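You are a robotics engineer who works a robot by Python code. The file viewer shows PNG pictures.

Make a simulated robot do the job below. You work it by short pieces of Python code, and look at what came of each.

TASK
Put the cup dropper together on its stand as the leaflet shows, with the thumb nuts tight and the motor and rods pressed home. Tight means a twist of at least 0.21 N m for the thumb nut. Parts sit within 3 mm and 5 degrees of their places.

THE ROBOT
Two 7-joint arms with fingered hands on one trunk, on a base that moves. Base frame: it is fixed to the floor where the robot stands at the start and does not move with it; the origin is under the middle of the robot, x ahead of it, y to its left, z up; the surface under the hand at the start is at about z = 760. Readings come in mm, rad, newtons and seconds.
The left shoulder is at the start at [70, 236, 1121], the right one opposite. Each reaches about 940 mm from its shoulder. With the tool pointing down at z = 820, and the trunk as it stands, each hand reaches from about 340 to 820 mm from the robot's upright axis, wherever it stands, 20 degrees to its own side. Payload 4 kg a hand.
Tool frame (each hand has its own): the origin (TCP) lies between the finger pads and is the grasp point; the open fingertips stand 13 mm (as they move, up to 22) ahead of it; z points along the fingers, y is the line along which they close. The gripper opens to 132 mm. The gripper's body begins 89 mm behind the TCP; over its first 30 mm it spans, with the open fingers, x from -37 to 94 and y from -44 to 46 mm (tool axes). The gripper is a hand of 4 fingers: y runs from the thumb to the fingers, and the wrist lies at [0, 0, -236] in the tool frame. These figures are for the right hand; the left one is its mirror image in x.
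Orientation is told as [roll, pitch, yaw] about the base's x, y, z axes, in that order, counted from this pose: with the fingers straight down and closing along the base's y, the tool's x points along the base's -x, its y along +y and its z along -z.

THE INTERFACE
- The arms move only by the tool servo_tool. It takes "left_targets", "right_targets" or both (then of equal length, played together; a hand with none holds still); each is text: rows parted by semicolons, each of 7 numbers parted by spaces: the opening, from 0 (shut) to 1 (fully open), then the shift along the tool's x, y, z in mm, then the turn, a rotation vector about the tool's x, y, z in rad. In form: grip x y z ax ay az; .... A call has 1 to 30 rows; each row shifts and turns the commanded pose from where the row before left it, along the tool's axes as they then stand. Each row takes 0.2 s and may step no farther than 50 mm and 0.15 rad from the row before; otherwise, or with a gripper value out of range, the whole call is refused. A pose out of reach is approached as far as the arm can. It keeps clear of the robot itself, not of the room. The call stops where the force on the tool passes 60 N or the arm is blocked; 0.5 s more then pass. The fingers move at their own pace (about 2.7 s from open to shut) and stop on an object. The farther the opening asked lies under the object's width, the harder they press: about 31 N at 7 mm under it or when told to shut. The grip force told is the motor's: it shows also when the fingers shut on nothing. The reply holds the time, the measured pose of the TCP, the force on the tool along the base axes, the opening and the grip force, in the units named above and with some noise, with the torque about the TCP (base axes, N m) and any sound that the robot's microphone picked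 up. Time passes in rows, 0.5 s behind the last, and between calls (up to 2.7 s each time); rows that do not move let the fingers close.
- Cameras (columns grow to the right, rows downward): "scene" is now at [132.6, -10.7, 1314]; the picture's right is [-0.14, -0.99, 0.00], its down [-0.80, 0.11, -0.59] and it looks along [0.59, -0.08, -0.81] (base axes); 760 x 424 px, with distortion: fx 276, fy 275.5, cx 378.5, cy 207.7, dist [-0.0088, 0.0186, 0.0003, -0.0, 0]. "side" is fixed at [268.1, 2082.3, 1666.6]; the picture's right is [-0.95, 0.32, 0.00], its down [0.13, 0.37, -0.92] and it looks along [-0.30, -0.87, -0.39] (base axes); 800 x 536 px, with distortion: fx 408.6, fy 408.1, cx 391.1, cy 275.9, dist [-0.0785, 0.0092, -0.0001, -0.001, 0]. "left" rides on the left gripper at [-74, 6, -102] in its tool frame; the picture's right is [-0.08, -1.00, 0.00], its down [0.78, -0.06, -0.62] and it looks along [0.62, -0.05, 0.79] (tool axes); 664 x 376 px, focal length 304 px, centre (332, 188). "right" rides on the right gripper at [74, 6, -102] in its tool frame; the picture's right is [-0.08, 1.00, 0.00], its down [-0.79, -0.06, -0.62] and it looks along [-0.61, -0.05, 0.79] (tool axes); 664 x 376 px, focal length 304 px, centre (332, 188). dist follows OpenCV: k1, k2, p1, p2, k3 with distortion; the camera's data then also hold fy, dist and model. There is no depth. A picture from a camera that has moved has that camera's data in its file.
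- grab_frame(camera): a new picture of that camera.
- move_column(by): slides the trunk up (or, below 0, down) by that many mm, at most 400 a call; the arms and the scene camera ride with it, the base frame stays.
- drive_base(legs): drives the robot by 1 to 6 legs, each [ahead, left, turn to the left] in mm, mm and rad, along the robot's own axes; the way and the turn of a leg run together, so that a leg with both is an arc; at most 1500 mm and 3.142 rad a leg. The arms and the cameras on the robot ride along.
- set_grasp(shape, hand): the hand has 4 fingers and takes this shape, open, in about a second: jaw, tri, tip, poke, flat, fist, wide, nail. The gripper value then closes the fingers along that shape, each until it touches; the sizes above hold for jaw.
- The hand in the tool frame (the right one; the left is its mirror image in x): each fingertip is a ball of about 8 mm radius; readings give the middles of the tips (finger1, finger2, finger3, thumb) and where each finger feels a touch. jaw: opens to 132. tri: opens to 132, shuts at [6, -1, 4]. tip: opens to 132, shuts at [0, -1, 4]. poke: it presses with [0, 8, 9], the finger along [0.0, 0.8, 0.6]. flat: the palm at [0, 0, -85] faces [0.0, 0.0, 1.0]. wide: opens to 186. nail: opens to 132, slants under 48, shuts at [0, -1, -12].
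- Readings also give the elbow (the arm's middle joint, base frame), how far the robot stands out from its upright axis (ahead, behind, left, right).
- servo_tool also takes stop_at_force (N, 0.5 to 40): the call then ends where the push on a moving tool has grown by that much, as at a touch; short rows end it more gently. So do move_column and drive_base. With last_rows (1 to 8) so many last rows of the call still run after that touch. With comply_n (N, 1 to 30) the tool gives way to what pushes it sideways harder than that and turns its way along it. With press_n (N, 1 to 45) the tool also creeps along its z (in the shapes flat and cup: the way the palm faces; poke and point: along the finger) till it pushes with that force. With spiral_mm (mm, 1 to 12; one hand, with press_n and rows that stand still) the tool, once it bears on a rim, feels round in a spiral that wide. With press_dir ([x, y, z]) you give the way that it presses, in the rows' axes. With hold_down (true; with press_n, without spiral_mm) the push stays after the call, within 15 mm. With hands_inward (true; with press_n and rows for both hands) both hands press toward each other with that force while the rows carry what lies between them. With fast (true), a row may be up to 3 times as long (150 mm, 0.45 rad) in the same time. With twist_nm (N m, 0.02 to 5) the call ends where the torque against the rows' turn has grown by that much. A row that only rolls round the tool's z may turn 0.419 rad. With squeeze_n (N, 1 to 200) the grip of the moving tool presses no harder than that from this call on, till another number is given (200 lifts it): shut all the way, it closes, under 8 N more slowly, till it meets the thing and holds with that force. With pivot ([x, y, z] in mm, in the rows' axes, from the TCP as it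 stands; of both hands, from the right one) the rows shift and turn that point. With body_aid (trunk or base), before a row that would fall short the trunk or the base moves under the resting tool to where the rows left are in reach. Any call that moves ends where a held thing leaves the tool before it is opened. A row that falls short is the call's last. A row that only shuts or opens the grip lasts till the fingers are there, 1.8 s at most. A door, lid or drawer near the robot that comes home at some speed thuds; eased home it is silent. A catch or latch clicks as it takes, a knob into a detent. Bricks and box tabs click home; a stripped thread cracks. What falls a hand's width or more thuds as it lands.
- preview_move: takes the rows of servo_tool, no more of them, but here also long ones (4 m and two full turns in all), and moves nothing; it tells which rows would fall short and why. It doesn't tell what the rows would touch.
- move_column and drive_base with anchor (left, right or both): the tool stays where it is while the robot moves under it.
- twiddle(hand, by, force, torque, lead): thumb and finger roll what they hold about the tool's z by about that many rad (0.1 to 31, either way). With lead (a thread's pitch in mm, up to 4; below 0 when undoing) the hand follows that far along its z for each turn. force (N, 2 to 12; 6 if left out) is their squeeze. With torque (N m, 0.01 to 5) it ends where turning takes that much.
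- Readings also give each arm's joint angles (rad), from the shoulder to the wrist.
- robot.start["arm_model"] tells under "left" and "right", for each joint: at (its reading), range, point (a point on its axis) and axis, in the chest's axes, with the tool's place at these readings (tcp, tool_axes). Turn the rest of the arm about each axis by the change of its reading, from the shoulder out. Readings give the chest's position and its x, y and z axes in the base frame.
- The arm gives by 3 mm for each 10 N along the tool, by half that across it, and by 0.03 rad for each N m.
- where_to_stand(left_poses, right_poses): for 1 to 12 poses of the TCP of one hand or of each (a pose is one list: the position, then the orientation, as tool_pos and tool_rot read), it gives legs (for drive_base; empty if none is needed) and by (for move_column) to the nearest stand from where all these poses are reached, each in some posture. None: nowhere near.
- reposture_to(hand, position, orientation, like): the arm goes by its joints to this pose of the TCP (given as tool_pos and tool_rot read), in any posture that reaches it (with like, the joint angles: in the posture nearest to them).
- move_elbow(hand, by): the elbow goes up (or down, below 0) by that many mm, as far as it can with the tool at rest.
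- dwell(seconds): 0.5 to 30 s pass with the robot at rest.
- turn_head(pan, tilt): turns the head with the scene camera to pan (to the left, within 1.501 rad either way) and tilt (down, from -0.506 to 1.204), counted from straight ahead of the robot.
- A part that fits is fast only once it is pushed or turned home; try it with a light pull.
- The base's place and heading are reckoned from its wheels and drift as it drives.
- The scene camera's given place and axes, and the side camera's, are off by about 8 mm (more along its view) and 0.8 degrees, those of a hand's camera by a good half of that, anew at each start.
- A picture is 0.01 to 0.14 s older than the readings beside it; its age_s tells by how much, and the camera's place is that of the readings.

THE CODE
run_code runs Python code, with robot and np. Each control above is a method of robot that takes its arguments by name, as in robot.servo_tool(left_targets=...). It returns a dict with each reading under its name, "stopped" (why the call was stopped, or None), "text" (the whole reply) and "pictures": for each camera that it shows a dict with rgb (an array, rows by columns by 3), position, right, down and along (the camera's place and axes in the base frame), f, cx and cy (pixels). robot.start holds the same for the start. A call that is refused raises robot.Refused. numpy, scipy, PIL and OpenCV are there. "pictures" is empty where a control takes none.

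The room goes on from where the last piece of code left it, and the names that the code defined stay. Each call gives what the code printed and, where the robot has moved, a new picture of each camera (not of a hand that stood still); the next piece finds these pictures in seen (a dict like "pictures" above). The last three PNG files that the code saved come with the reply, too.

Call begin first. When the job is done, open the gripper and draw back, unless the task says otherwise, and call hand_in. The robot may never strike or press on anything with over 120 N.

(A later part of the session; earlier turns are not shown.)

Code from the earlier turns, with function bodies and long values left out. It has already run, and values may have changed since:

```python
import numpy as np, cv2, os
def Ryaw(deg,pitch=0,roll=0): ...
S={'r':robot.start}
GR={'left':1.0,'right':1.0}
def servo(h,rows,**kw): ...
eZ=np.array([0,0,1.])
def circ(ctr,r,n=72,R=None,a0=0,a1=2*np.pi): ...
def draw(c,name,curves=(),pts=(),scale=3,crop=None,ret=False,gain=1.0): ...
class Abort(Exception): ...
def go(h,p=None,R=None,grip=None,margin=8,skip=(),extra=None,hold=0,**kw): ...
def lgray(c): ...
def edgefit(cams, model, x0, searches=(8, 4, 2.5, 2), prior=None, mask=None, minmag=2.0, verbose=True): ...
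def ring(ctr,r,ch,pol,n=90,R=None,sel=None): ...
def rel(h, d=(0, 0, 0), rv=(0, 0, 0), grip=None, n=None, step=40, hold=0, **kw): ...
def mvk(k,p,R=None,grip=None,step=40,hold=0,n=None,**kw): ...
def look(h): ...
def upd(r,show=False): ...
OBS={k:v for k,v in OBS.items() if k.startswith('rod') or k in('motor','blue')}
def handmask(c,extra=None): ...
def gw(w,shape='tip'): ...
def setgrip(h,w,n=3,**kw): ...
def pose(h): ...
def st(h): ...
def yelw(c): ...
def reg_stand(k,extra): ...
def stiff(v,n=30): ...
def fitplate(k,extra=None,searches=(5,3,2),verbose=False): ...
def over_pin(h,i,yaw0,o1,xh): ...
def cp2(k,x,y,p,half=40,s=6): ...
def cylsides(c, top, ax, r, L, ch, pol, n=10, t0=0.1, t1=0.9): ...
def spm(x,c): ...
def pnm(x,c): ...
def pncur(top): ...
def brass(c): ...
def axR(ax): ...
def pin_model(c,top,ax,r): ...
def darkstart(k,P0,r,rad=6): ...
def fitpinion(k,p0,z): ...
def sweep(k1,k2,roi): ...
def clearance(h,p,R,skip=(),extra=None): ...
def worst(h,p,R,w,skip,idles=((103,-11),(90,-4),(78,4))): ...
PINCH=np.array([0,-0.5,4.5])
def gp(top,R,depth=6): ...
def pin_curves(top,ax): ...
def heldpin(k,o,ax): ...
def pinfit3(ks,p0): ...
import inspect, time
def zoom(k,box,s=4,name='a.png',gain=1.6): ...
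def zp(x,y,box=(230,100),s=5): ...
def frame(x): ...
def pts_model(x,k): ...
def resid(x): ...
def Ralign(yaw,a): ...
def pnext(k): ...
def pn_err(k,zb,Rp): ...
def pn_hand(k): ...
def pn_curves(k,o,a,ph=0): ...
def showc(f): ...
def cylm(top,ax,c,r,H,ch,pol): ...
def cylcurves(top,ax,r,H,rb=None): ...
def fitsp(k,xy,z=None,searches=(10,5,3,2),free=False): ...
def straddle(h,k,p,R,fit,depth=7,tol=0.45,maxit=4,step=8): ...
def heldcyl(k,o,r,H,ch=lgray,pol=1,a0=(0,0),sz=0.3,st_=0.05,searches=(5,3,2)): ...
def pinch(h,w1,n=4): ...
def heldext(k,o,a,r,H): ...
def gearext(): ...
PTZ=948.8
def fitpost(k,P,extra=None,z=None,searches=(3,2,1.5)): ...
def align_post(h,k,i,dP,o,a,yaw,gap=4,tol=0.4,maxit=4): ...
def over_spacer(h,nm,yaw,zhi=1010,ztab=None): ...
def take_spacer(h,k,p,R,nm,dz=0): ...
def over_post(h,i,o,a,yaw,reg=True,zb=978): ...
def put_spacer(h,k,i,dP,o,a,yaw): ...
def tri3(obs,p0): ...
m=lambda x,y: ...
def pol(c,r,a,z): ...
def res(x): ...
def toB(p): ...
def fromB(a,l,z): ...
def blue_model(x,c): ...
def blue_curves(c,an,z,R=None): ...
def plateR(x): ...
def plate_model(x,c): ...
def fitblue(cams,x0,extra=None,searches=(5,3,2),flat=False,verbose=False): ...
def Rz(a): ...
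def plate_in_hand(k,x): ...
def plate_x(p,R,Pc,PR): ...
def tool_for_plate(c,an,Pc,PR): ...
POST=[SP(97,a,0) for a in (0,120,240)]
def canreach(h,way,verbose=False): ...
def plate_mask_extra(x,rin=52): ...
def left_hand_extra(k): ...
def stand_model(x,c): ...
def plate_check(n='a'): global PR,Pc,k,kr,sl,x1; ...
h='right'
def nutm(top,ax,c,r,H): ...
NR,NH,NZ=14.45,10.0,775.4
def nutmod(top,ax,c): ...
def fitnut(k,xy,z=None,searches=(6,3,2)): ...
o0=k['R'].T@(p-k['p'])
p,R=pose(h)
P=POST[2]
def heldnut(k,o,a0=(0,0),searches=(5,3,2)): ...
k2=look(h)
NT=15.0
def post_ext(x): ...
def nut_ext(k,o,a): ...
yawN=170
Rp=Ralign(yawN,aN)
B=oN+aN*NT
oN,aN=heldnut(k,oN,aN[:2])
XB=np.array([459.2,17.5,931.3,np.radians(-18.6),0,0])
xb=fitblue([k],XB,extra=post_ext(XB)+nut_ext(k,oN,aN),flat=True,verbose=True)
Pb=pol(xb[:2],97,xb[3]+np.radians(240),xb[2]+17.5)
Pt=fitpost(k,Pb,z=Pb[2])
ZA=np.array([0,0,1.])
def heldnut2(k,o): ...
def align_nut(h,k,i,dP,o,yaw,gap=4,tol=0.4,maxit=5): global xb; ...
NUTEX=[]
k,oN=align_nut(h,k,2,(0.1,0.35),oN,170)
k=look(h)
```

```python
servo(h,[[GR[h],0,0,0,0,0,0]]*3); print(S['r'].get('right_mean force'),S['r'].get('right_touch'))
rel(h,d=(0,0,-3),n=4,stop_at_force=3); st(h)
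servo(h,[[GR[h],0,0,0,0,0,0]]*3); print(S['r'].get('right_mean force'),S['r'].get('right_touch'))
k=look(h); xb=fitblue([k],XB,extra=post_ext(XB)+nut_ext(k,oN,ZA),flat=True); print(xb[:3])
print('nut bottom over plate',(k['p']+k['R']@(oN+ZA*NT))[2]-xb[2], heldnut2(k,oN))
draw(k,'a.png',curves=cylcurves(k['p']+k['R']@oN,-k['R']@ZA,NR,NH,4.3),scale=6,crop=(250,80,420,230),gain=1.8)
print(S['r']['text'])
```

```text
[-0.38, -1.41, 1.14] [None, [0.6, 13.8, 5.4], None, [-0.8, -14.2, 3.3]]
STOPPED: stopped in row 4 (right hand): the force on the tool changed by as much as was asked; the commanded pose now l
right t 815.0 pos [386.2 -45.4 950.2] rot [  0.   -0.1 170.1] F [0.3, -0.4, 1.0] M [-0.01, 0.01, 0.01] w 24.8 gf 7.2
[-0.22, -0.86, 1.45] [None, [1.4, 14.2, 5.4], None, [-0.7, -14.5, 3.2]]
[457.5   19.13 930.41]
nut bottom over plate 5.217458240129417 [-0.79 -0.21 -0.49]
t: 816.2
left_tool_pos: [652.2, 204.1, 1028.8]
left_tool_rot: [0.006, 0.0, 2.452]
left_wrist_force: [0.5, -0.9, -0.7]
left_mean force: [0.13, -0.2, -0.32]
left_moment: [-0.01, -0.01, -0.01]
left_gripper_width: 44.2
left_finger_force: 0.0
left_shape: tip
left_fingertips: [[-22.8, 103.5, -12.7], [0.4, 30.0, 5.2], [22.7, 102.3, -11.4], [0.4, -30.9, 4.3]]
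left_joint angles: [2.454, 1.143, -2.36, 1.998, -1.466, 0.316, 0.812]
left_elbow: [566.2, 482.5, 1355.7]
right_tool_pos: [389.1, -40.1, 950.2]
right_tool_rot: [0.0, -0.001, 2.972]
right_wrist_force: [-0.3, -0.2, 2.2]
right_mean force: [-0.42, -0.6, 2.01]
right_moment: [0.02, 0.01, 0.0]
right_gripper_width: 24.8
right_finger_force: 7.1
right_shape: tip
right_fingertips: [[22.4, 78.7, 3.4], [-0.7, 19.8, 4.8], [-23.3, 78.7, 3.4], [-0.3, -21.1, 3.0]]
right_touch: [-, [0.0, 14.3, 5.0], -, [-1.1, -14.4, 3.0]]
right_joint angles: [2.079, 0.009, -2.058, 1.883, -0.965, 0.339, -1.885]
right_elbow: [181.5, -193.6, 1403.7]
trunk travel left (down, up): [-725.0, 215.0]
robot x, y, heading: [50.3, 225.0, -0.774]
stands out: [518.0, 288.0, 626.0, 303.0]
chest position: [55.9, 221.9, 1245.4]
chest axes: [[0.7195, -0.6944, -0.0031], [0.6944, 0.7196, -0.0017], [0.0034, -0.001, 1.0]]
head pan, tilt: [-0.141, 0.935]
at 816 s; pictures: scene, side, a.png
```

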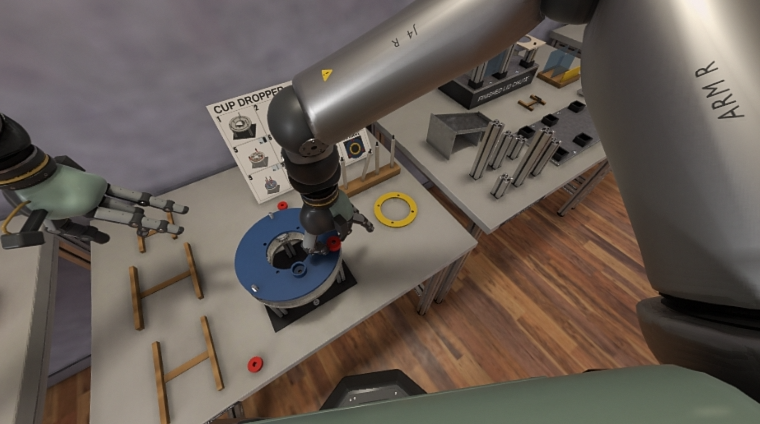

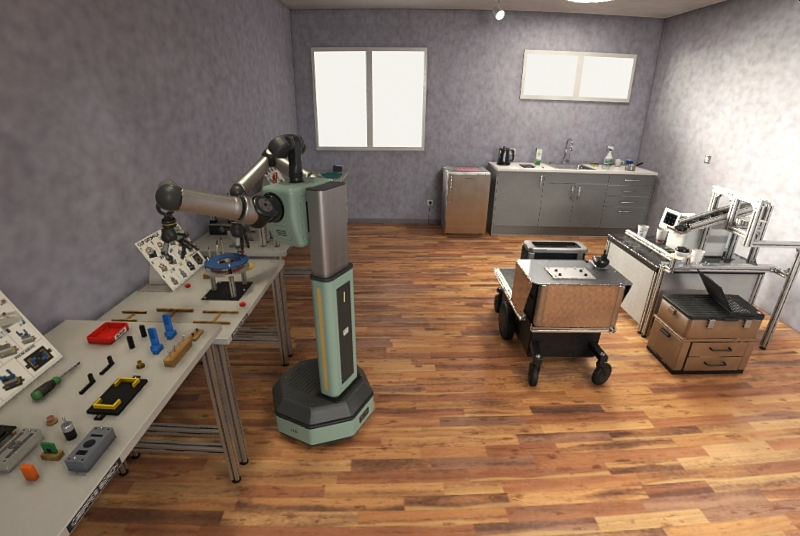

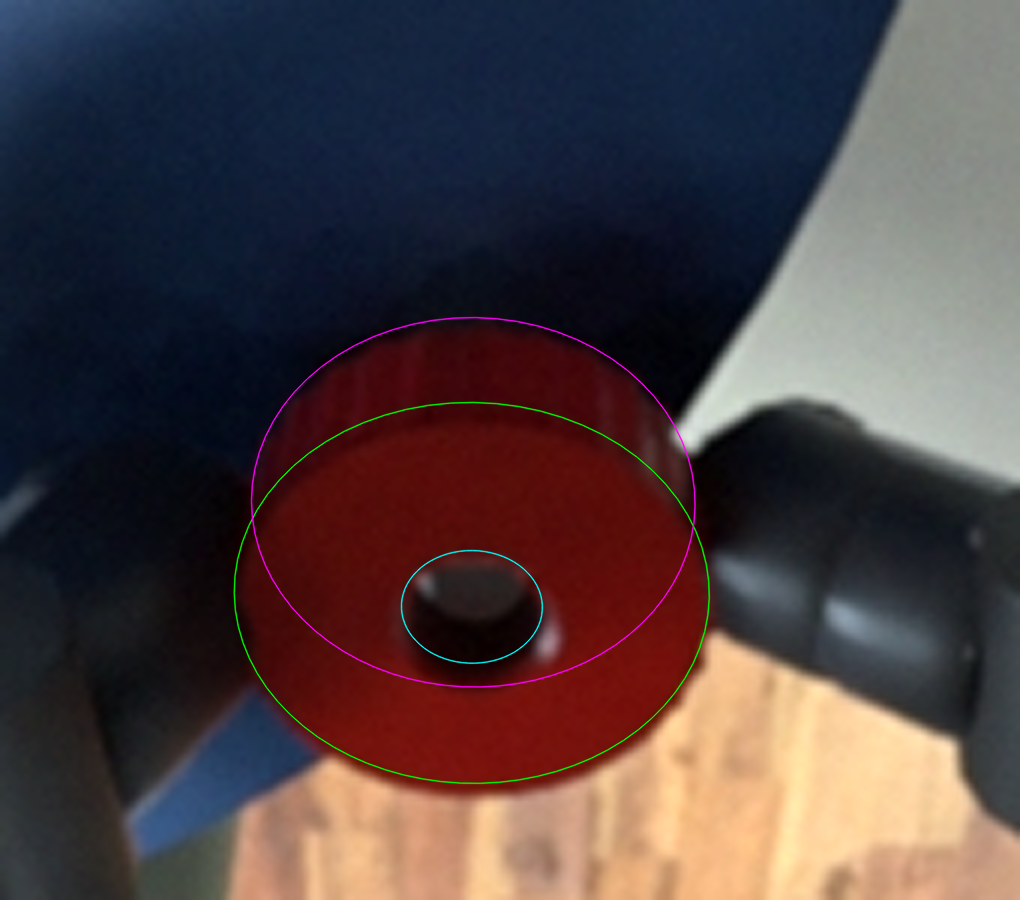

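```python
def nut_height(k,i,z0):
    # nut is on post i: find the height of its top over the plate
    global xb
    Pn=pol(XB[:2],97,XB[3]+np.radians(120*i),z0-6)
    xb=fitblue([k],XB,extra=post_ext(XB)+[[*Pn,20]]+NUTEX,flat=True)
    P=pol(xb[:2],97,xb[3]+np.radians(120*i),0)
    def mod(x,c):
        t=np.array([x[0],x[1],x[2]]); return nutm(t,eZ,c,14.7,NH)
    x=edgefit([k],mod,[P[0],P[1],z0],(8,4,2),prior=lambda x:stiff([(x[0]-P[0])/0.3,(x[1]-P[1])/0.3],10),mask=handmask,verbose=False)
    return x,x[2]-xb[2]
print(nut_height(k,2,951))
r=robot.twiddle(hand='right',by=12.6,force=6,lead=1.25); upd(r)
print({kk_:v for kk_,v in r.items() if kk_ not in ('text','pictures') and not kk_.startswith('left')})
k=look(h); xn,hn=nut_height(k,2,949); print(xn,hn)
draw(k,'a.png',curves=cylcurves(xn,eZ,14.7,NH,4.3),scale=6,crop=(250,80,420,230),gain=1.8)
```

```text
(array([385.17, -44.97, 950.8 ]), np.float64(20.382461598062832))
  > fingers rolled: 12.601
  > strokes: 9
{'stopped': None, 't': 882.9, 'right_tool_pos': [388.5, -41.4, 946.5], 'right_tool_rot': [0.009, 0.021, 2.967], 'right_wrist_force': [0.0, 0.6, 0.6], 'right_mean force': [-0.12, 0.05, 0.05], 'right_moment': [0.03, -0.03, -0.01], 'right_gripper_width': 33.8, 'right_finger_force': 0.1, 'right_shape': 'tip', 'right_fingertips': [[23.4, 81.4, 3.4], [-0.4, 25.3, 6.4], [-22.5, 80.6, 3.1], [0.4, -26.7, 3.6]], 'right_joint angles': [1.862, 0.084, -1.831, 1.862, -1.262, 0.185, -1.962], 'right_elbow': [181.2, -226.8, 1336.5], 'trunk travel left (down, up)': [-725.0, 215.0], 'robot x, y, heading': [50.3, 225.0, -0.774], 'stands out': [515.0, 288.0, 626.0, 303.0], 'chest position': [56.1, 221.9, 1245.4], 'chest axes': [[0.7196, -0.6944, -0.0032], [0.6944, 0.7196, -0.0017], [0.0035, -0.001, 1.0]], 'head pan, tilt': [-0.141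, 0.935], 'fingers rolled': 12.601, 'strokes': 9}
[385.05 -45.84 948.68] 18.001329246612272
at 883 s; pictures: scene, right, side, a.png
```

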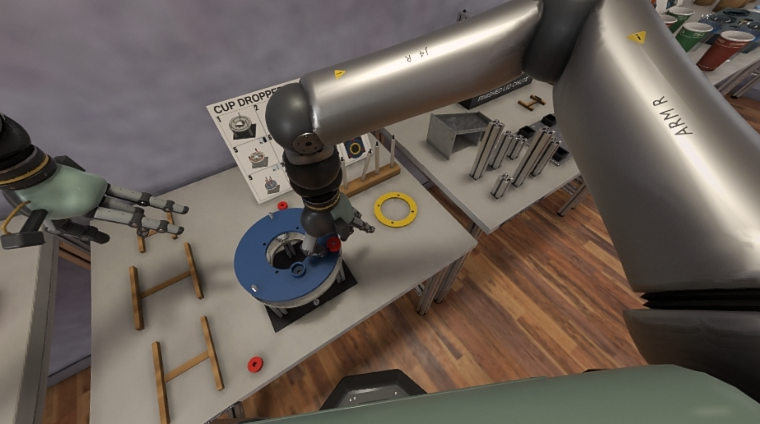

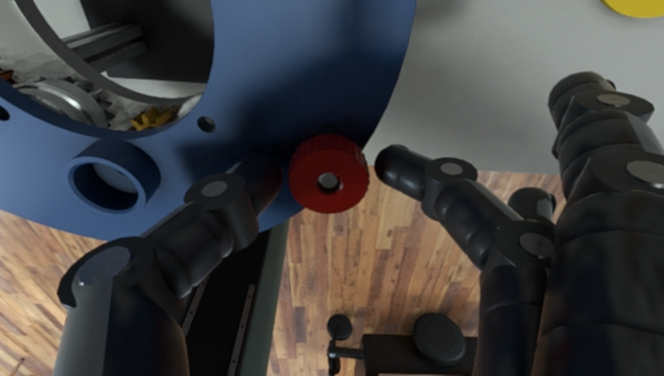

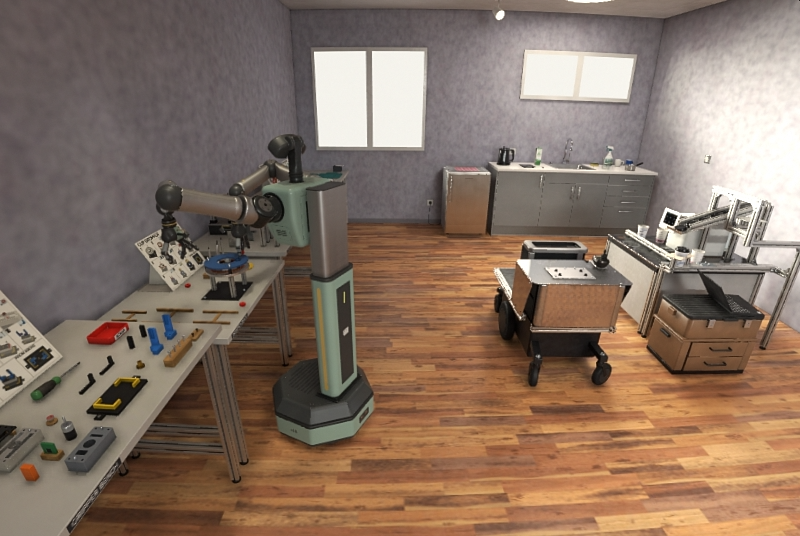

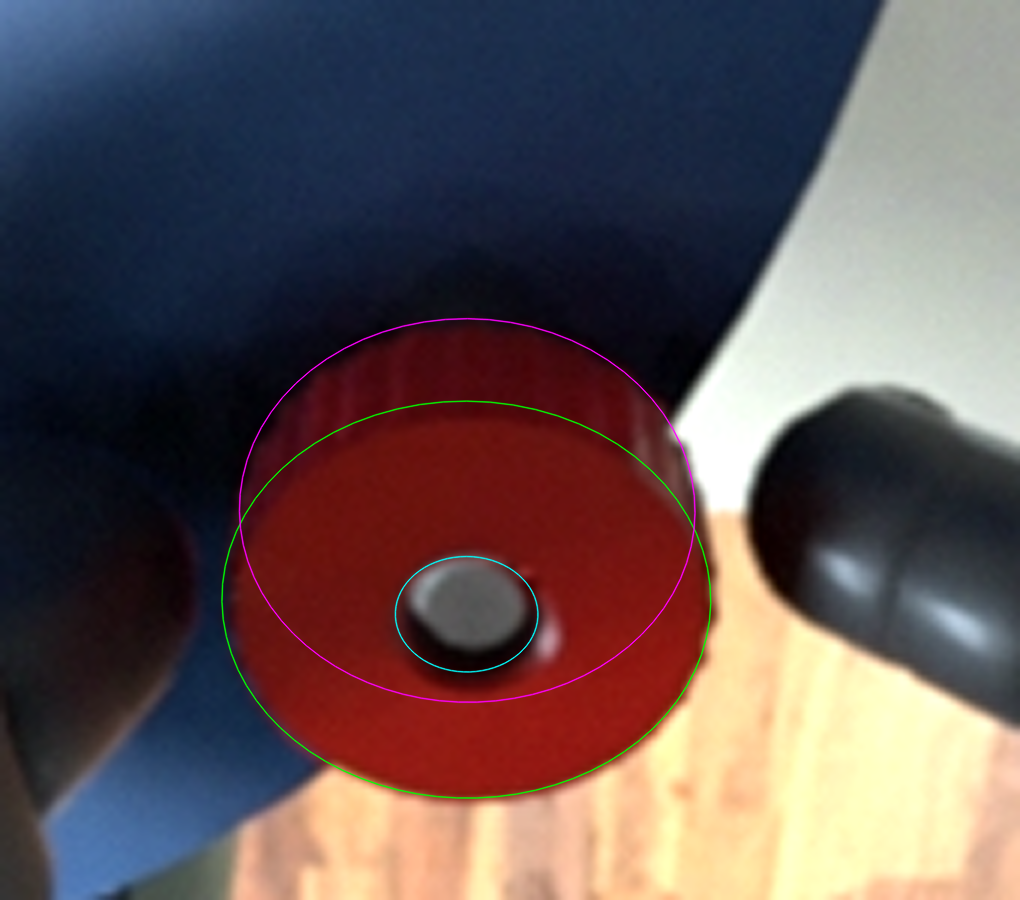

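```python
t0=time.time()
GR[h]=gw(S['r']['right_gripper_width'])
mvk(k,xn-[0,0,4.7]-Ryaw(170)@PINCH+[0,0,0.2],Ryaw(170),hold=1); st(h)
def twd(h,**kw):
    r=robot.twiddle(hand=h,**kw); upd(r); GR[h]=gw(r[h+'_gripper_width'])
    print({kk_:v for kk_,v in r.items() if kk_ not in ('text','pictures') and not kk_.startswith(('left','right','chest','head','trunk','robot','stands'))}); st(h)
    return r
r=twd(h,by=25,force=6,lead=1.25,torque=0.1)
k=look(h); xn,hn=nut_height(k,2,946); print(xn,hn,time.time()-t0)
draw(k,'a.png',curves=cylcurves(xn,eZ,14.7,NH,4.3),scale=6,crop=(250,80,420,230),gain=1.8)
```

```text
right t 884.3 pos [385.6 -46.1 948.1] rot [ -0.2   0.5 169.9] F [0.1, 0.1, 0.2] M [0.01, 0.03, -0.01] w 33.0 gf 0.1
STOPPED: the twist at the wrist rose to the torque asked for
  > fingers rolled: 4.154
  > strokes: 5
{'stopped': 'the twist at the wrist rose to the torque asked for', 't': 913.4, 'fingers rolled': 4.154, 'strokes': 5}
right t 913.4 pos [385.7 -45.1 946.8] rot [ 0.6  0.6 15.5] F [-0.3, 0.0, -0.1] M [-0.01, -0.03, 0.02] w 32.0 gf 0.2
[385.22 -45.9  948.35] 17.66104748832106 51.863457441329956
at 914 s; pictures: scene, right, side, a.png
```

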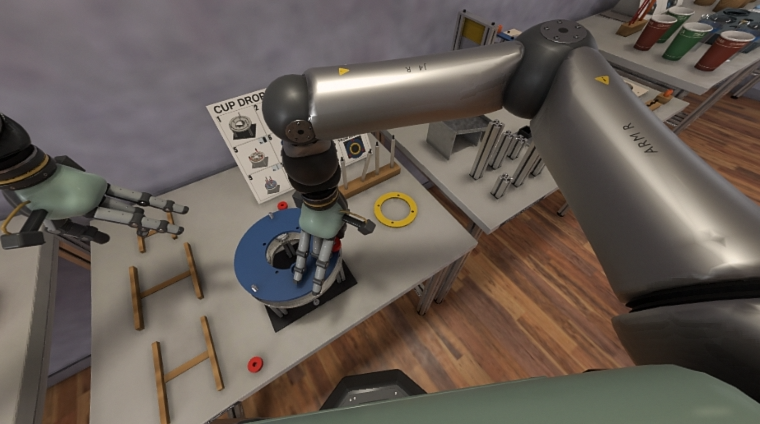

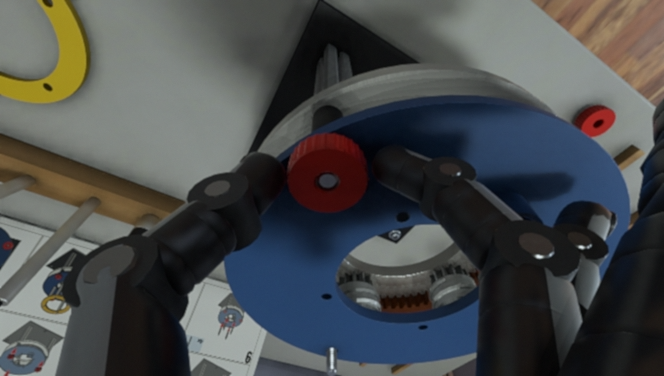

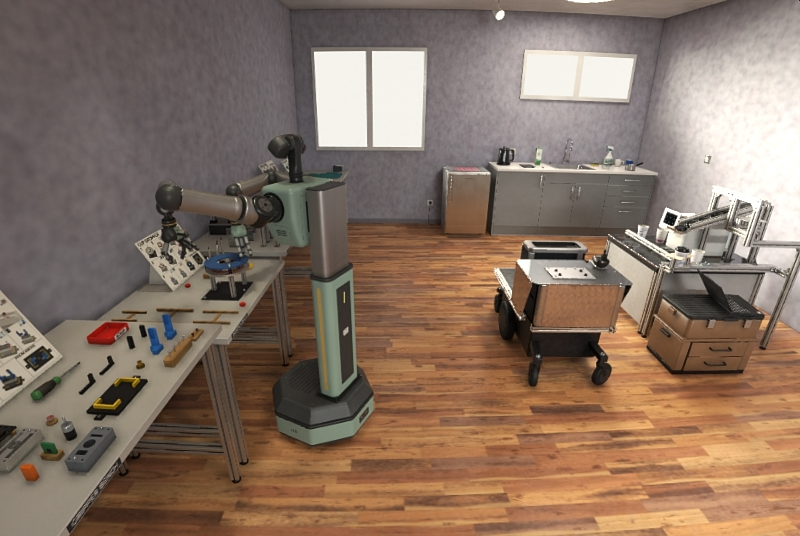

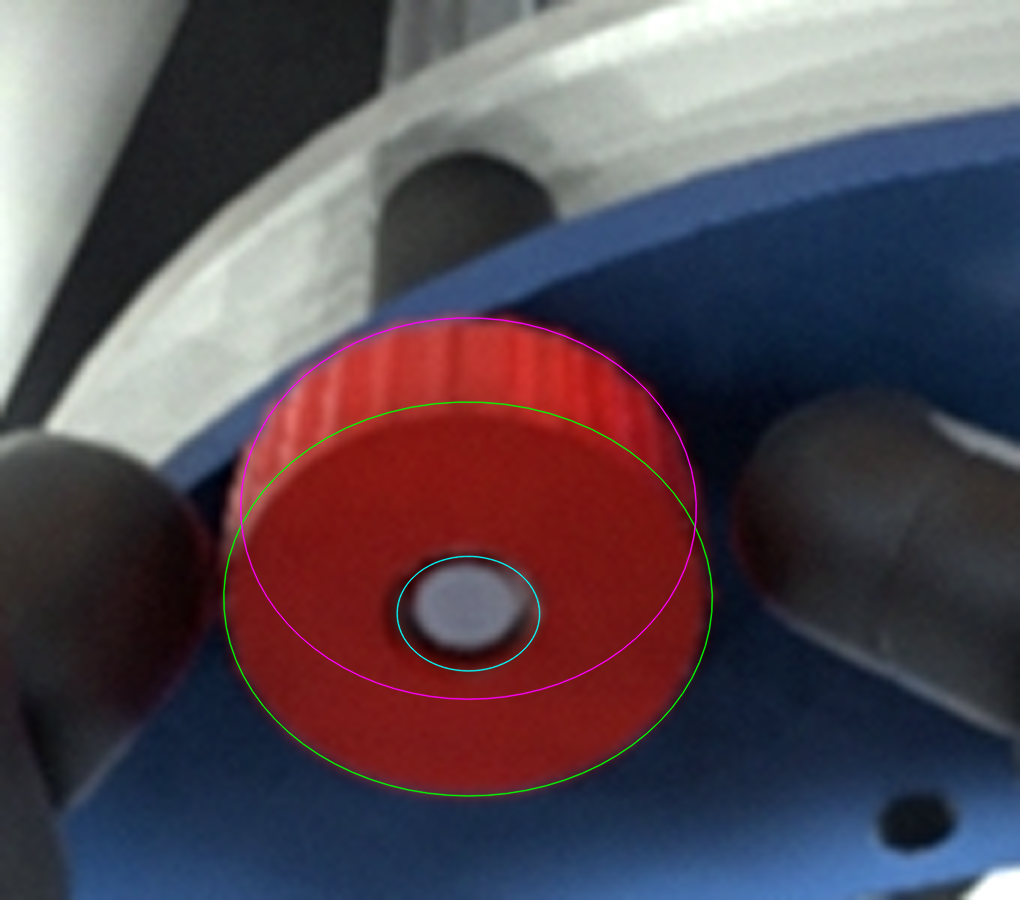

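```python
setgrip(h,42,n=3)
tgt=xn-[0,0,4.7]-Ryaw(170)@PINCH+[0,0,0.2]
k=look(h); mvk(k,tgt,Ryaw(170),hold=1); st(h)
k=look(h); xn,hn=nut_height(k,2,948); print(xn,hn)
mvk(k,xn-[0,0,4.7]-Ryaw(170)@PINCH+[0,0,0.2],Ryaw(170),hold=1); st(h)
r=twd(h,by=12.6,force=6,lead=1.25)
k=look(h); xn,hn=nut_height(k,2,946); print(xn,hn)
draw(k,'a.png',curves=cylcurves(xn,eZ,14.7,NH,4.3),scale=6,crop=(250,80,420,230),gain=1.8)
```

```text
right t 920.8 pos [385.9 -44.9 949.6] rot [  0.1   0.  170.6] F [0.5, 0.3, 0.4] M [-0.02, -0.03, -0.02] w 40.5 gf 0.0
[385.65 -45.06 948.39] 16.782869684843263
right t 921.9 pos [383.9 -46.5 947.4] rot [ -0.2   0.2 169.8] F [-0.3, 0.7, 0.3] M [-0.03, 0.0, -0.01] w 40.5 gf 0.0
STOPPED: the grip shut on nothing
  > fingers rolled: 2.705
  > strokes: 2
{'stopped': 'the grip shut on nothing', 't': 942.9, 'fingers rolled': 2.705, 'strokes': 2}
right t 942.9 pos [367.  -52.5 946.1] rot [ 0.9  3.5 21.6] F [-2.0, -1.9, 1.0] M [-0.01, 0.01, 0.03] w 0.1 gf 6.0
[386.56 -44.86 945.19] 15.567451969662557
at 943 s; pictures: scene, right, side, a.png
```

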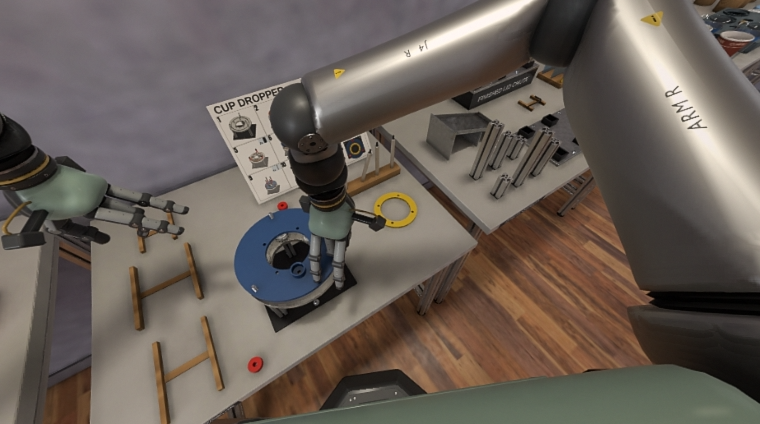

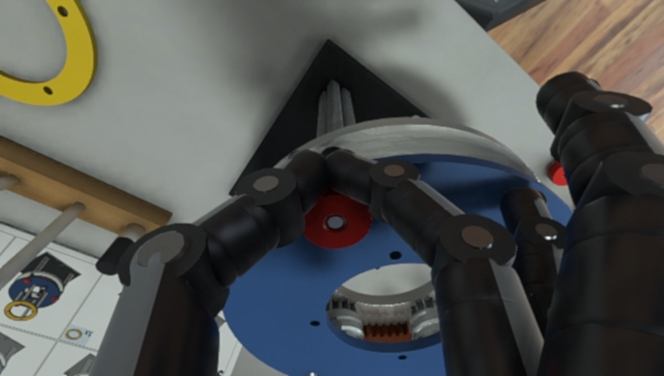

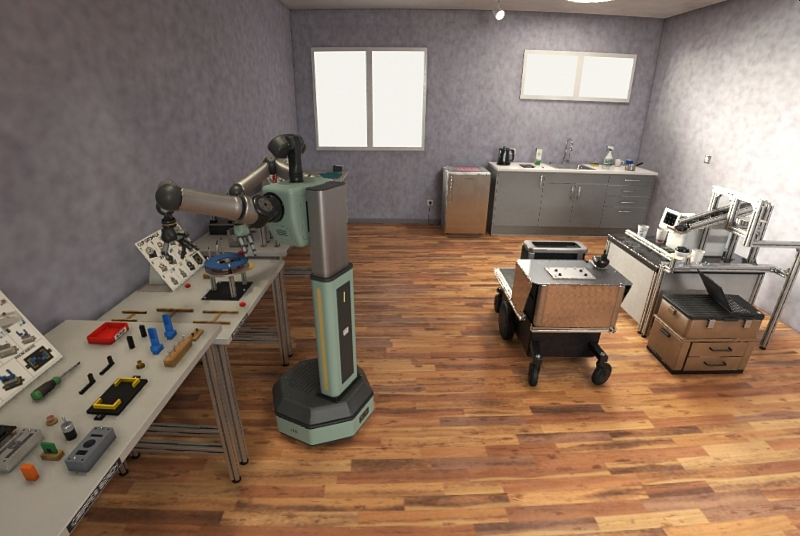

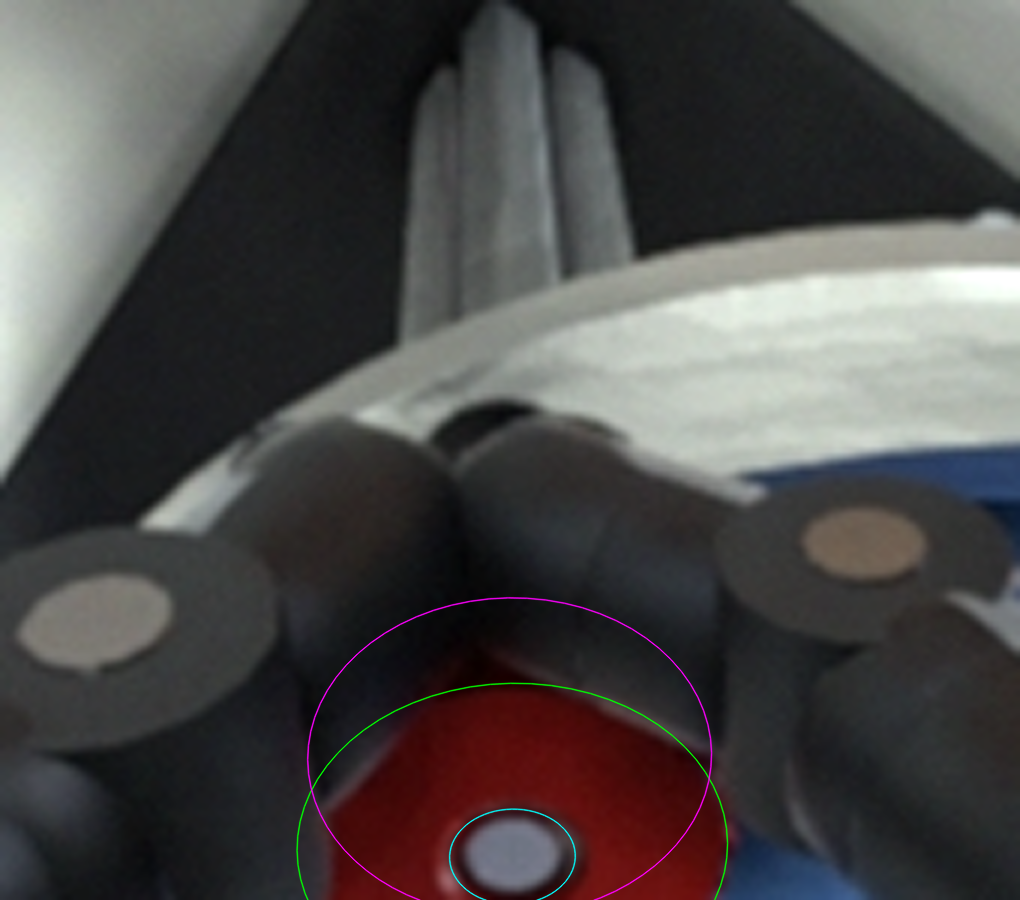

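```python
rel(h,d=(-5,-3,0),n=2,hold=1); st(h)
rel(h,d=(0,0,40),n=5,stop_at_force=4); st(h)
setgrip(h,42,n=4)
go(h,np.array([385.3,-45.6,985.]),Ryaw(120),hold=1)
k=look(h); xn,hn=nut_height(k,2,947); print(xn,hn,xb[:3],np.degrees(xb[3]))
draw(k,'a.png',curves=cylcurves(xn,eZ,14.7,NH,4.3)+blue_curves(xb[:2],xb[3],xb[2]),scale=3,crop=(60,20,460,280),gain=1.5)
print(S['r']['text'][-300:])
```

```text
STOPPED: stopped in row 3 (right hand): the held thing left the tool; the commanded pose is now the measured one
right t 944.5 pos [363.5 -56.2 947. ] rot [ 0.9  3.5 21.6] F [0.2, 0.1, 0.2] M [-0.01, -0.02, 0.0] w 0.1 gf 5.8
right t 946.5 pos [363.4 -55.9 987.9] rot [ 0.9  3.4 21.7] F [-0.3, 0.2, 0.2] M [0.01, 0.01, 0.04] w 0.1 gf 7.3
[385.32 -44.61 944.99] 13.760528396692848 [459.81  19.09 931.23] -19.960284546368783
 1432.4]
trunk travel left (down, up): [-726.0, 214.0]
robot x, y, heading: [50.3, 225.0, -0.774]
stands out: [523.0, 288.0, 627.0, 303.0]
chest position: [57.7, 223.6, 1247.9]
chest axes: [[0.7196, -0.6944, -0.0031], [0.6944, 0.7196, -0.0018], [0.0035, -0.0009, 1.0]]
head pan, tilt: [-0.141, 0.935]
at 952 s; pictures: scene, right, side, a.png
```

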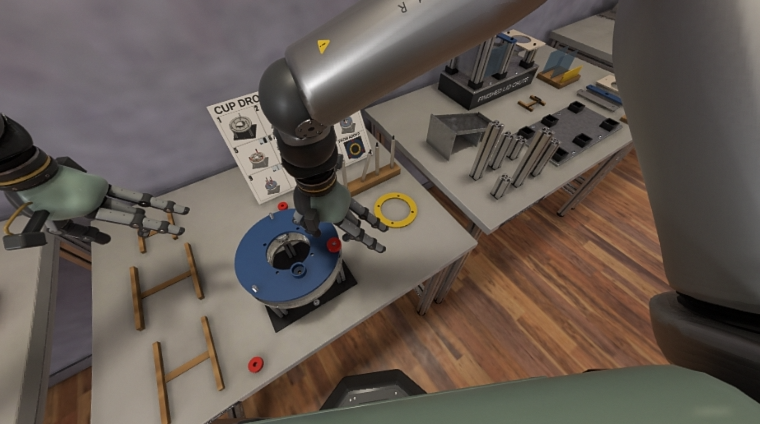

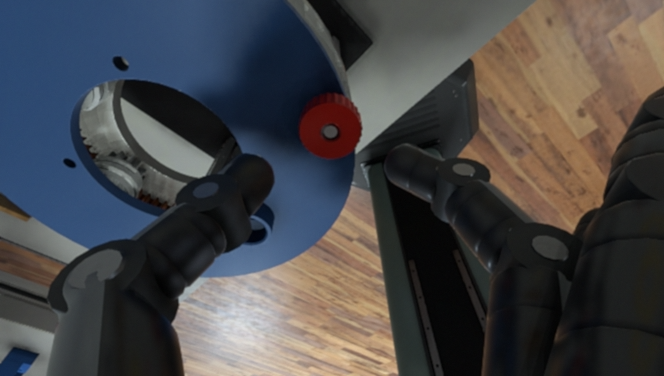

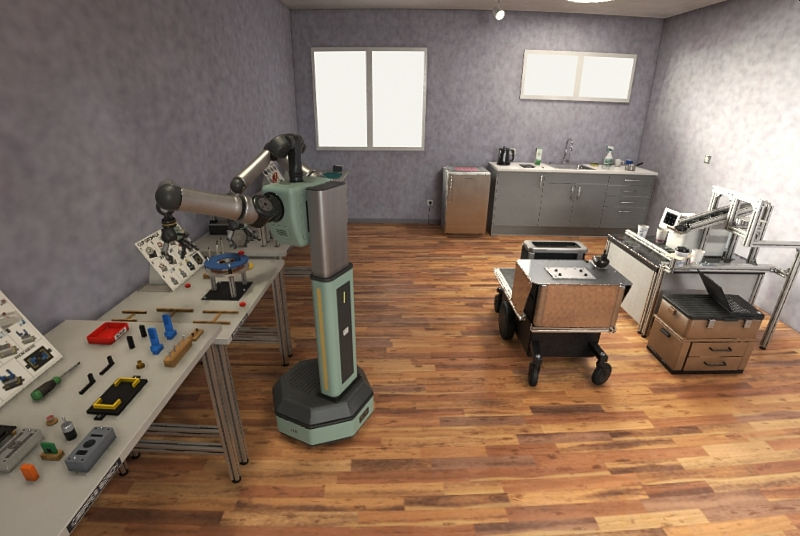

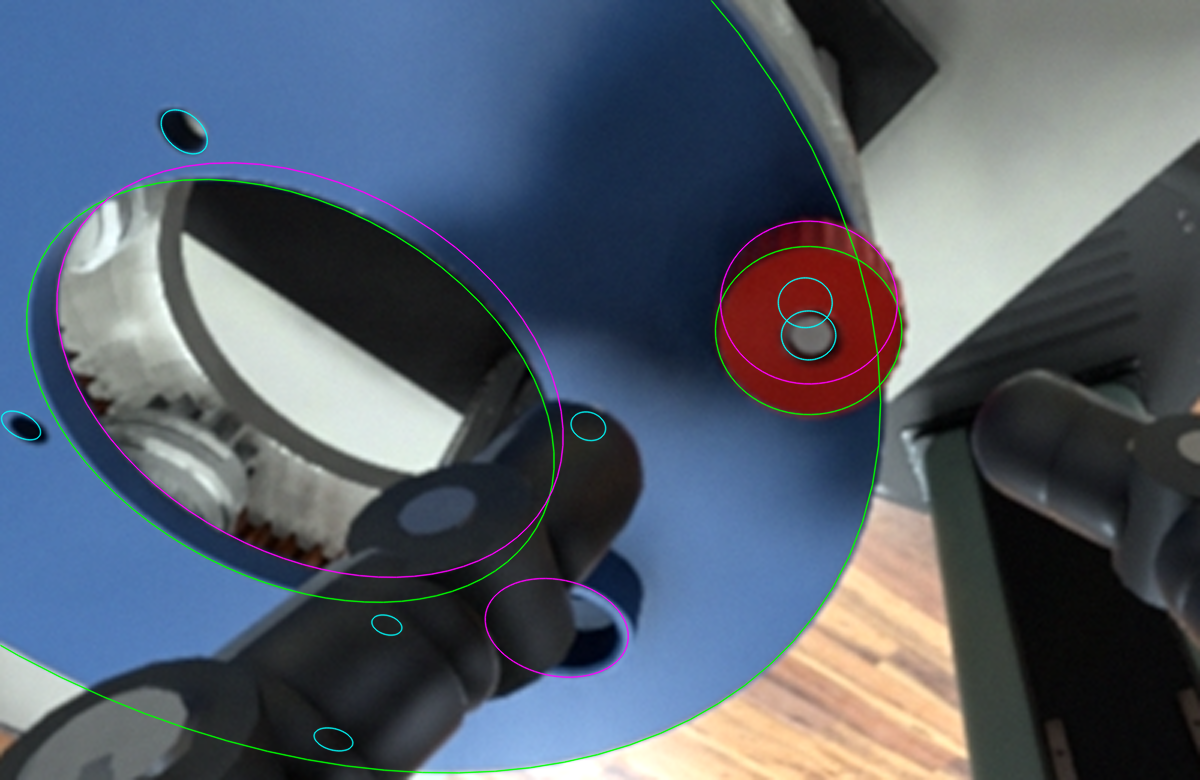

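```python
def fitnut3(k,p,zs=1.0):
    # x,y and height of a nut on its post; height from the radius prior is weak, so keep it near the expected value
    x=edgefit([k],lambda x,c:nutm(np.array([x[0],x[1],p[2]]),eZ,c,14.7,NH),[p[0],p[1]],(8,4,2),mask=handmask,verbose=False)
    return np.array([x[0],x[1],p[2]])
def centre_on(h,p,yaw,depth=4.5,tol=0.5,maxit=3):
    R=Ryaw(yaw)
    for it in range(maxit+1):
        k=look(h); p=fitnut3(k,p); tgt=p-depth*eZ-R@np.array([0,0,4.3]); e=R.T@(tgt-k['p'])
        if (abs(e[0])<tol and abs(e[1])<0.9 and abs(e[2])<0.9) or it==maxit: break
        mvk(k,tgt,R,step=6,hold=1,stop_at_force=5)
        if S['r']['stopped']: raise Abort('touch')
    return k,p,e
def stroke(h,ang,sq,twist,dstep=0.2):
    setgrip(h,0,n=4,squeeze_n=sq)
    r=S['r']; w=r[h+'_gripper_width']; y0=r[h+'_tool_rot'][2]; f0=r[h+'_wrist_force']
    if w<15: raise Abort('no nut in pinch')
    n=int(np.ceil(ang/dstep)); da=ang/n
    servo(h,[[0,0,0,1.25*da/2/np.pi,0,0,da]]*n,twist_nm=twist)
    r=S['r']; stp=r['stopped']; d=(y0-r[h+'_tool_rot'][2])%(2*np.pi)
    if d>5.5: d-=2*np.pi
    snd=[l for l in r['text'].split('\n') if 'sound' in l.lower() or 'heard' in l.lower()]
    print('  turned %.2f'%d,'w',w,r[h+'_gripper_width'],'F0',f0,'F',r[h+'_wrist_force'],'M',r[h+'_moment'],'gf',r[h+'_finger_force'],(stp or '')[:70],snd)
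    return d,stp
def unwind(h,yaw,w=39):
    setgrip(h,w,n=3)
    p,R=pose(h); y=np.degrees(np.arctan2(-R[1,0],-R[0,0])); d=np.radians((yaw-y)%360)
    if d>5: d-=2*np.pi
    n=max(1,int(np.ceil(abs(d)/0.3)))
    servo(h,[[GR[h],0,0,0,0,0,-d/n]]*n+[[GR[h],0,0,0,0,0,0]])
pn=np.array([385.3,-45.4,948.3])
go(h,np.array([pn[0],pn[1],965.]),Ryaw(185),grip=gw(39),hold=1)
k,pn,e=centre_on(h,pn,185); print(pn,e)
d,stp=stroke(h,2.3,10,0.12); st(h)
k=look(h); zoom(k,(230,100,440,240),5,gain=1.6)
```

```text
[386.4  -45.46 948.3 ] [ 0.03  0.06 -0.71]
  turned 2.30 w 24.7 23.8 F0 [0.7, -0.3, -0.3] F [-1.3, 0.8, -0.3] M [0.0, 0.0, 0.03] gf 10.2  []
right t 962.6 pos [384.9 -46.2 947.9] rot [ 0.2  0.1 53.4] F [-1.3, 0.8, -0.3] M [0.0, 0.0, 0.03] w 23.8 gf 10.2
at 963 s; pictures: scene, right, side, a.png
```

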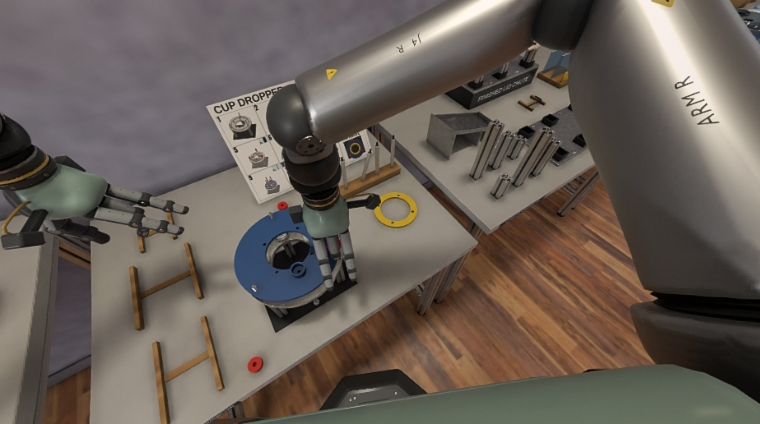

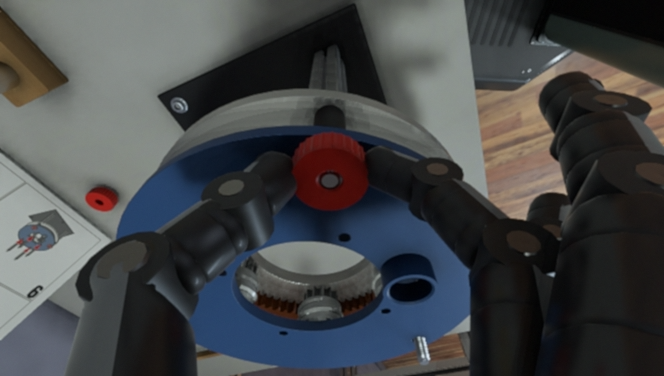

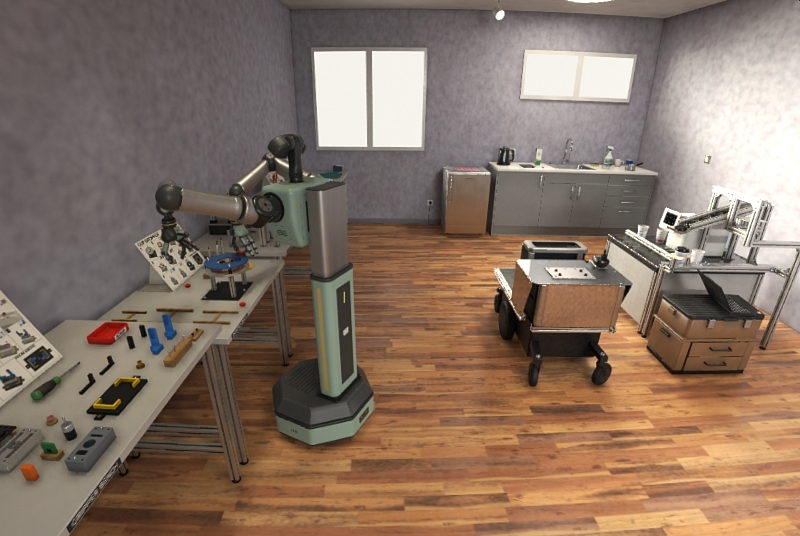

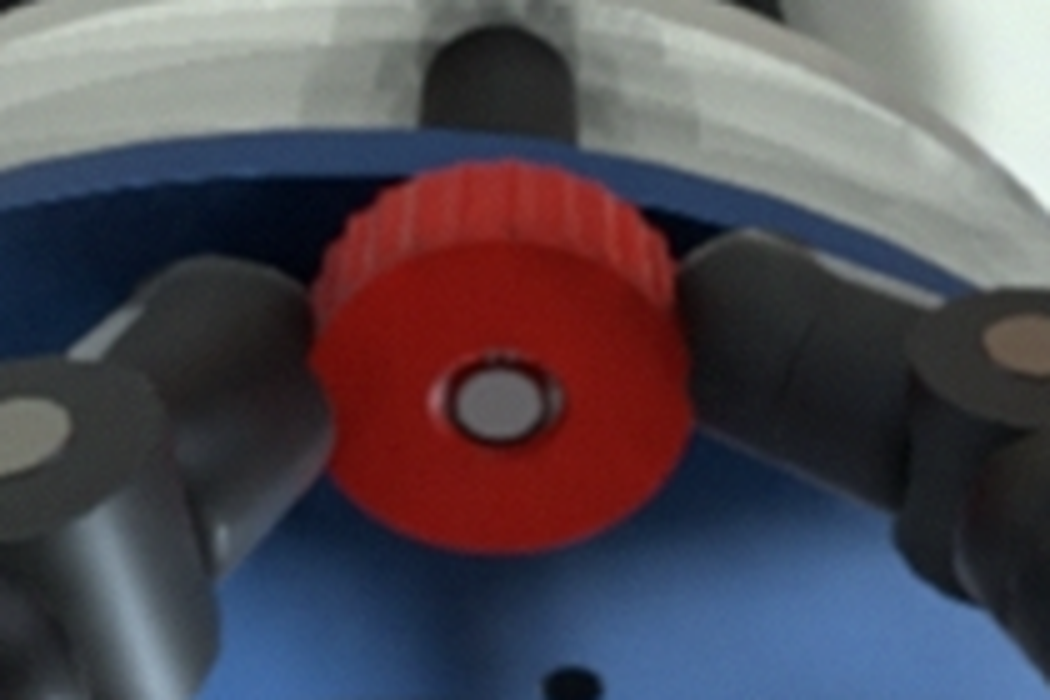

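```python
def run_down(h,pn,yaw,ang,nmax=8,first_unwind=True,zmin=946.2):
    tot=0
    for i in range(nmax):
        if i>0 or first_unwind: unwind(h,yaw)
        k,pn,e=centre_on(h,pn,yaw)
        d,stp=stroke(h,ang,12,0.12); tot+=d
        pn[2]=max(zmin,pn[2]-1.25*d/2/np.pi)
        if stp: break
    print('total',tot,'z',pn[2])
    return pn,stp
pn[2]-=0.45
pn,stp=run_down(h,pn,185,2.3)
servo(h,[[0,0,0,0,0,0,0]]*3); st(h)
k=look(h); zoom(k,(230,100,440,240),5,gain=1.6)
```

```text
turned 2.30 w 24.3 24.1 F0 [0.8, -0.6, 0.6] F [-2.1, -2.0, -0.5] M [-0.03, 0.05, 0.05] gf 12.3  []
STOPPED: stopped in row 7 (right hand): the torque grew by the amount asked; the commanded pose is now the measured one
  turned 1.12 w 23.9 23.5 F0 [-0.5, 0.5, 0.1] F [0.9, -1.3, 0.0] M [-0.05, -0.01, 0.08] gf 11.4 stopped in row 7 (right hand): the torque grew by the amount asked; th []
total 3.421370614359172 z 947.1693399432191
right t 985.7 pos [386.8 -46.7 947.5] rot [  0.1   0.1 121. ] F [0.6, -2.0, 0.0] M [-0.03, -0.03, 0.03] w 23.5 gf 12.3
at 986 s; pictures: scene, right, side, a.png
```

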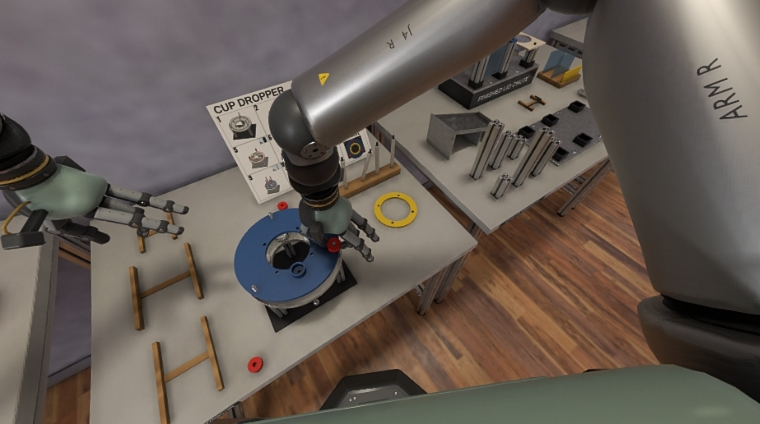

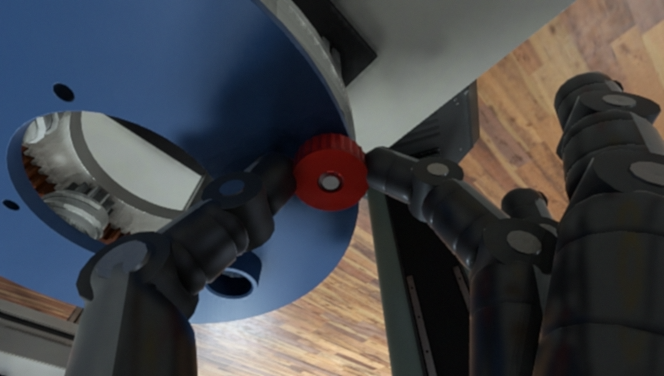

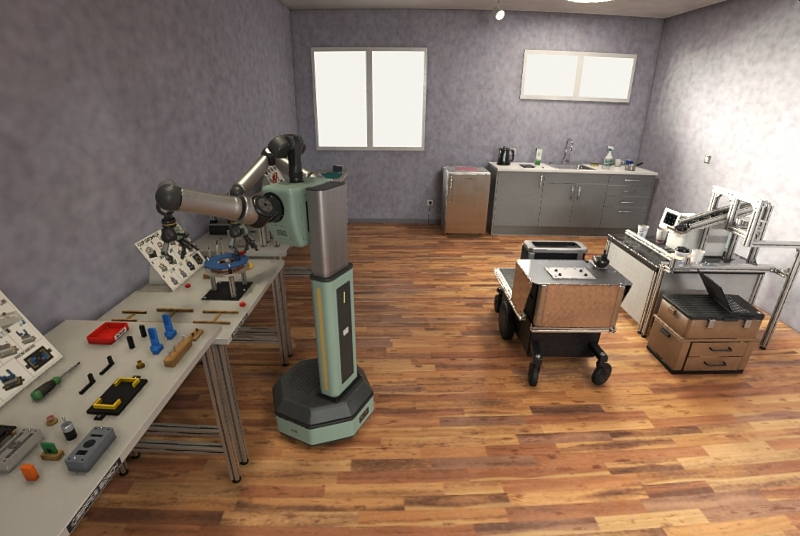

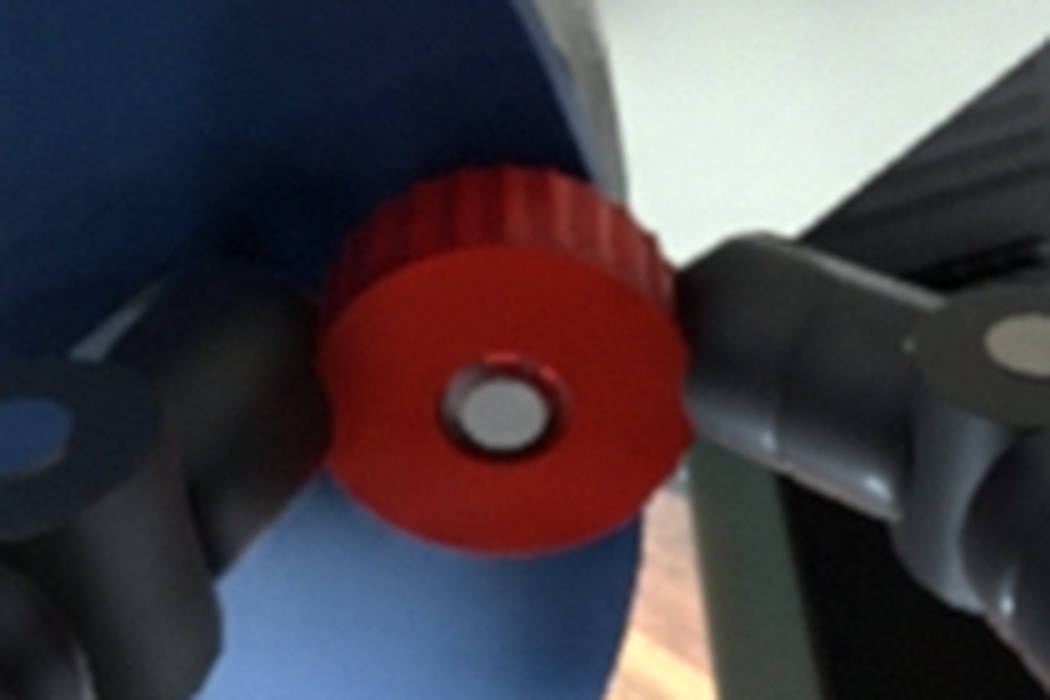

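```python
def mz(h,n=2):
    v=[]
    for i in range(n):
        servo(h,[[GR[h],0,0,0,0,0,0]]); v.append(S['r'][h+'_moment'][2])
    return float(np.mean(v))
def sounds(r=None):
    r=r or S['r']; return [(kk_,v) for kk_,v in r.items() if any(s in kk_.lower() for s in ('sound','heard','mic'))]
def tighten(h,target=0.28,sq=28,da=0.05,maxang=0.9):
    setgrip(h,0,n=3,squeeze_n=sq); y0=S['r'][h+'_tool_rot'][2]; log=[]
    print('start M',mz(h,2),'gf',S['r'][h+'_finger_force'])
    tot=0
    while tot<maxang:
        servo(h,[[0,0,0,0,0,0,da]]); tot+=da; r=S['r']; M=r[h+'_moment'][2]
        print('  %.2f'%tot,'yaw %.3f'%(y0-r[h+'_tool_rot'][2]),'M',r[h+'_moment'],'F',r[h+'_wrist_force'],'w',r[h+'_gripper_width'],'gf',r[h+'_finger_force'],sounds(),r['stopped'] or '')
        if r['stopped'] or sounds(): break
        if M>=target-0.02:
            M=(M+2*mz(h,2))/3; print('   mean',round(M,3))
            if M>=target-0.01: return True
    return False
print(tighten(h))
k=look(h); zoom(k,(230,100,440,240),5,gain=1.6)
```

```text
start M 0.07500000000000001 gf 28.6
  0.05 yaw 0.048 M [-0.04, 0.03, 0.08] F [2.4, -3.1, 0.5] w 23.3 gf 27.8 [] 
  0.10 yaw 0.101 M [-0.07, 0.01, 0.16] F [2.9, -4.6, 0.0] w 23.5 gf 28.5 [] 
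  0.15 yaw 0.146 M [-0.08, 0.03, 0.22] F [2.8, -6.3, -0.2] w 23.6 gf 27.7 [] 
  0.20 yaw 0.193 M [-0.07, 0.03, 0.22] F [1.7, -7.9, -0.2] w 23.5 gf 28.2 [] 
  0.25 yaw 0.251 M [-0.06, 0.06, 0.21] F [1.7, -8.4, -0.4] w 23.5 gf 28.2 [] 
  0.30 yaw 0.293 M [-0.06, 0.08, 0.25] F [-0.5, -7.3, 0.2] w 23.5 gf 28.5 [] 
  0.35 yaw 0.339 M [-0.03, 0.04, 0.23] F [2.1, -5.9, -0.2] w 23.5 gf 28.2 [] 
  0.40 yaw 0.396 M [-0.09, 0.04, 0.29] F [1.1, -6.7, 0.1] w 23.5 gf 27.8 [] 
   mean 0.273
True
at 993 s; pictures: scene, right, side, a.png
```

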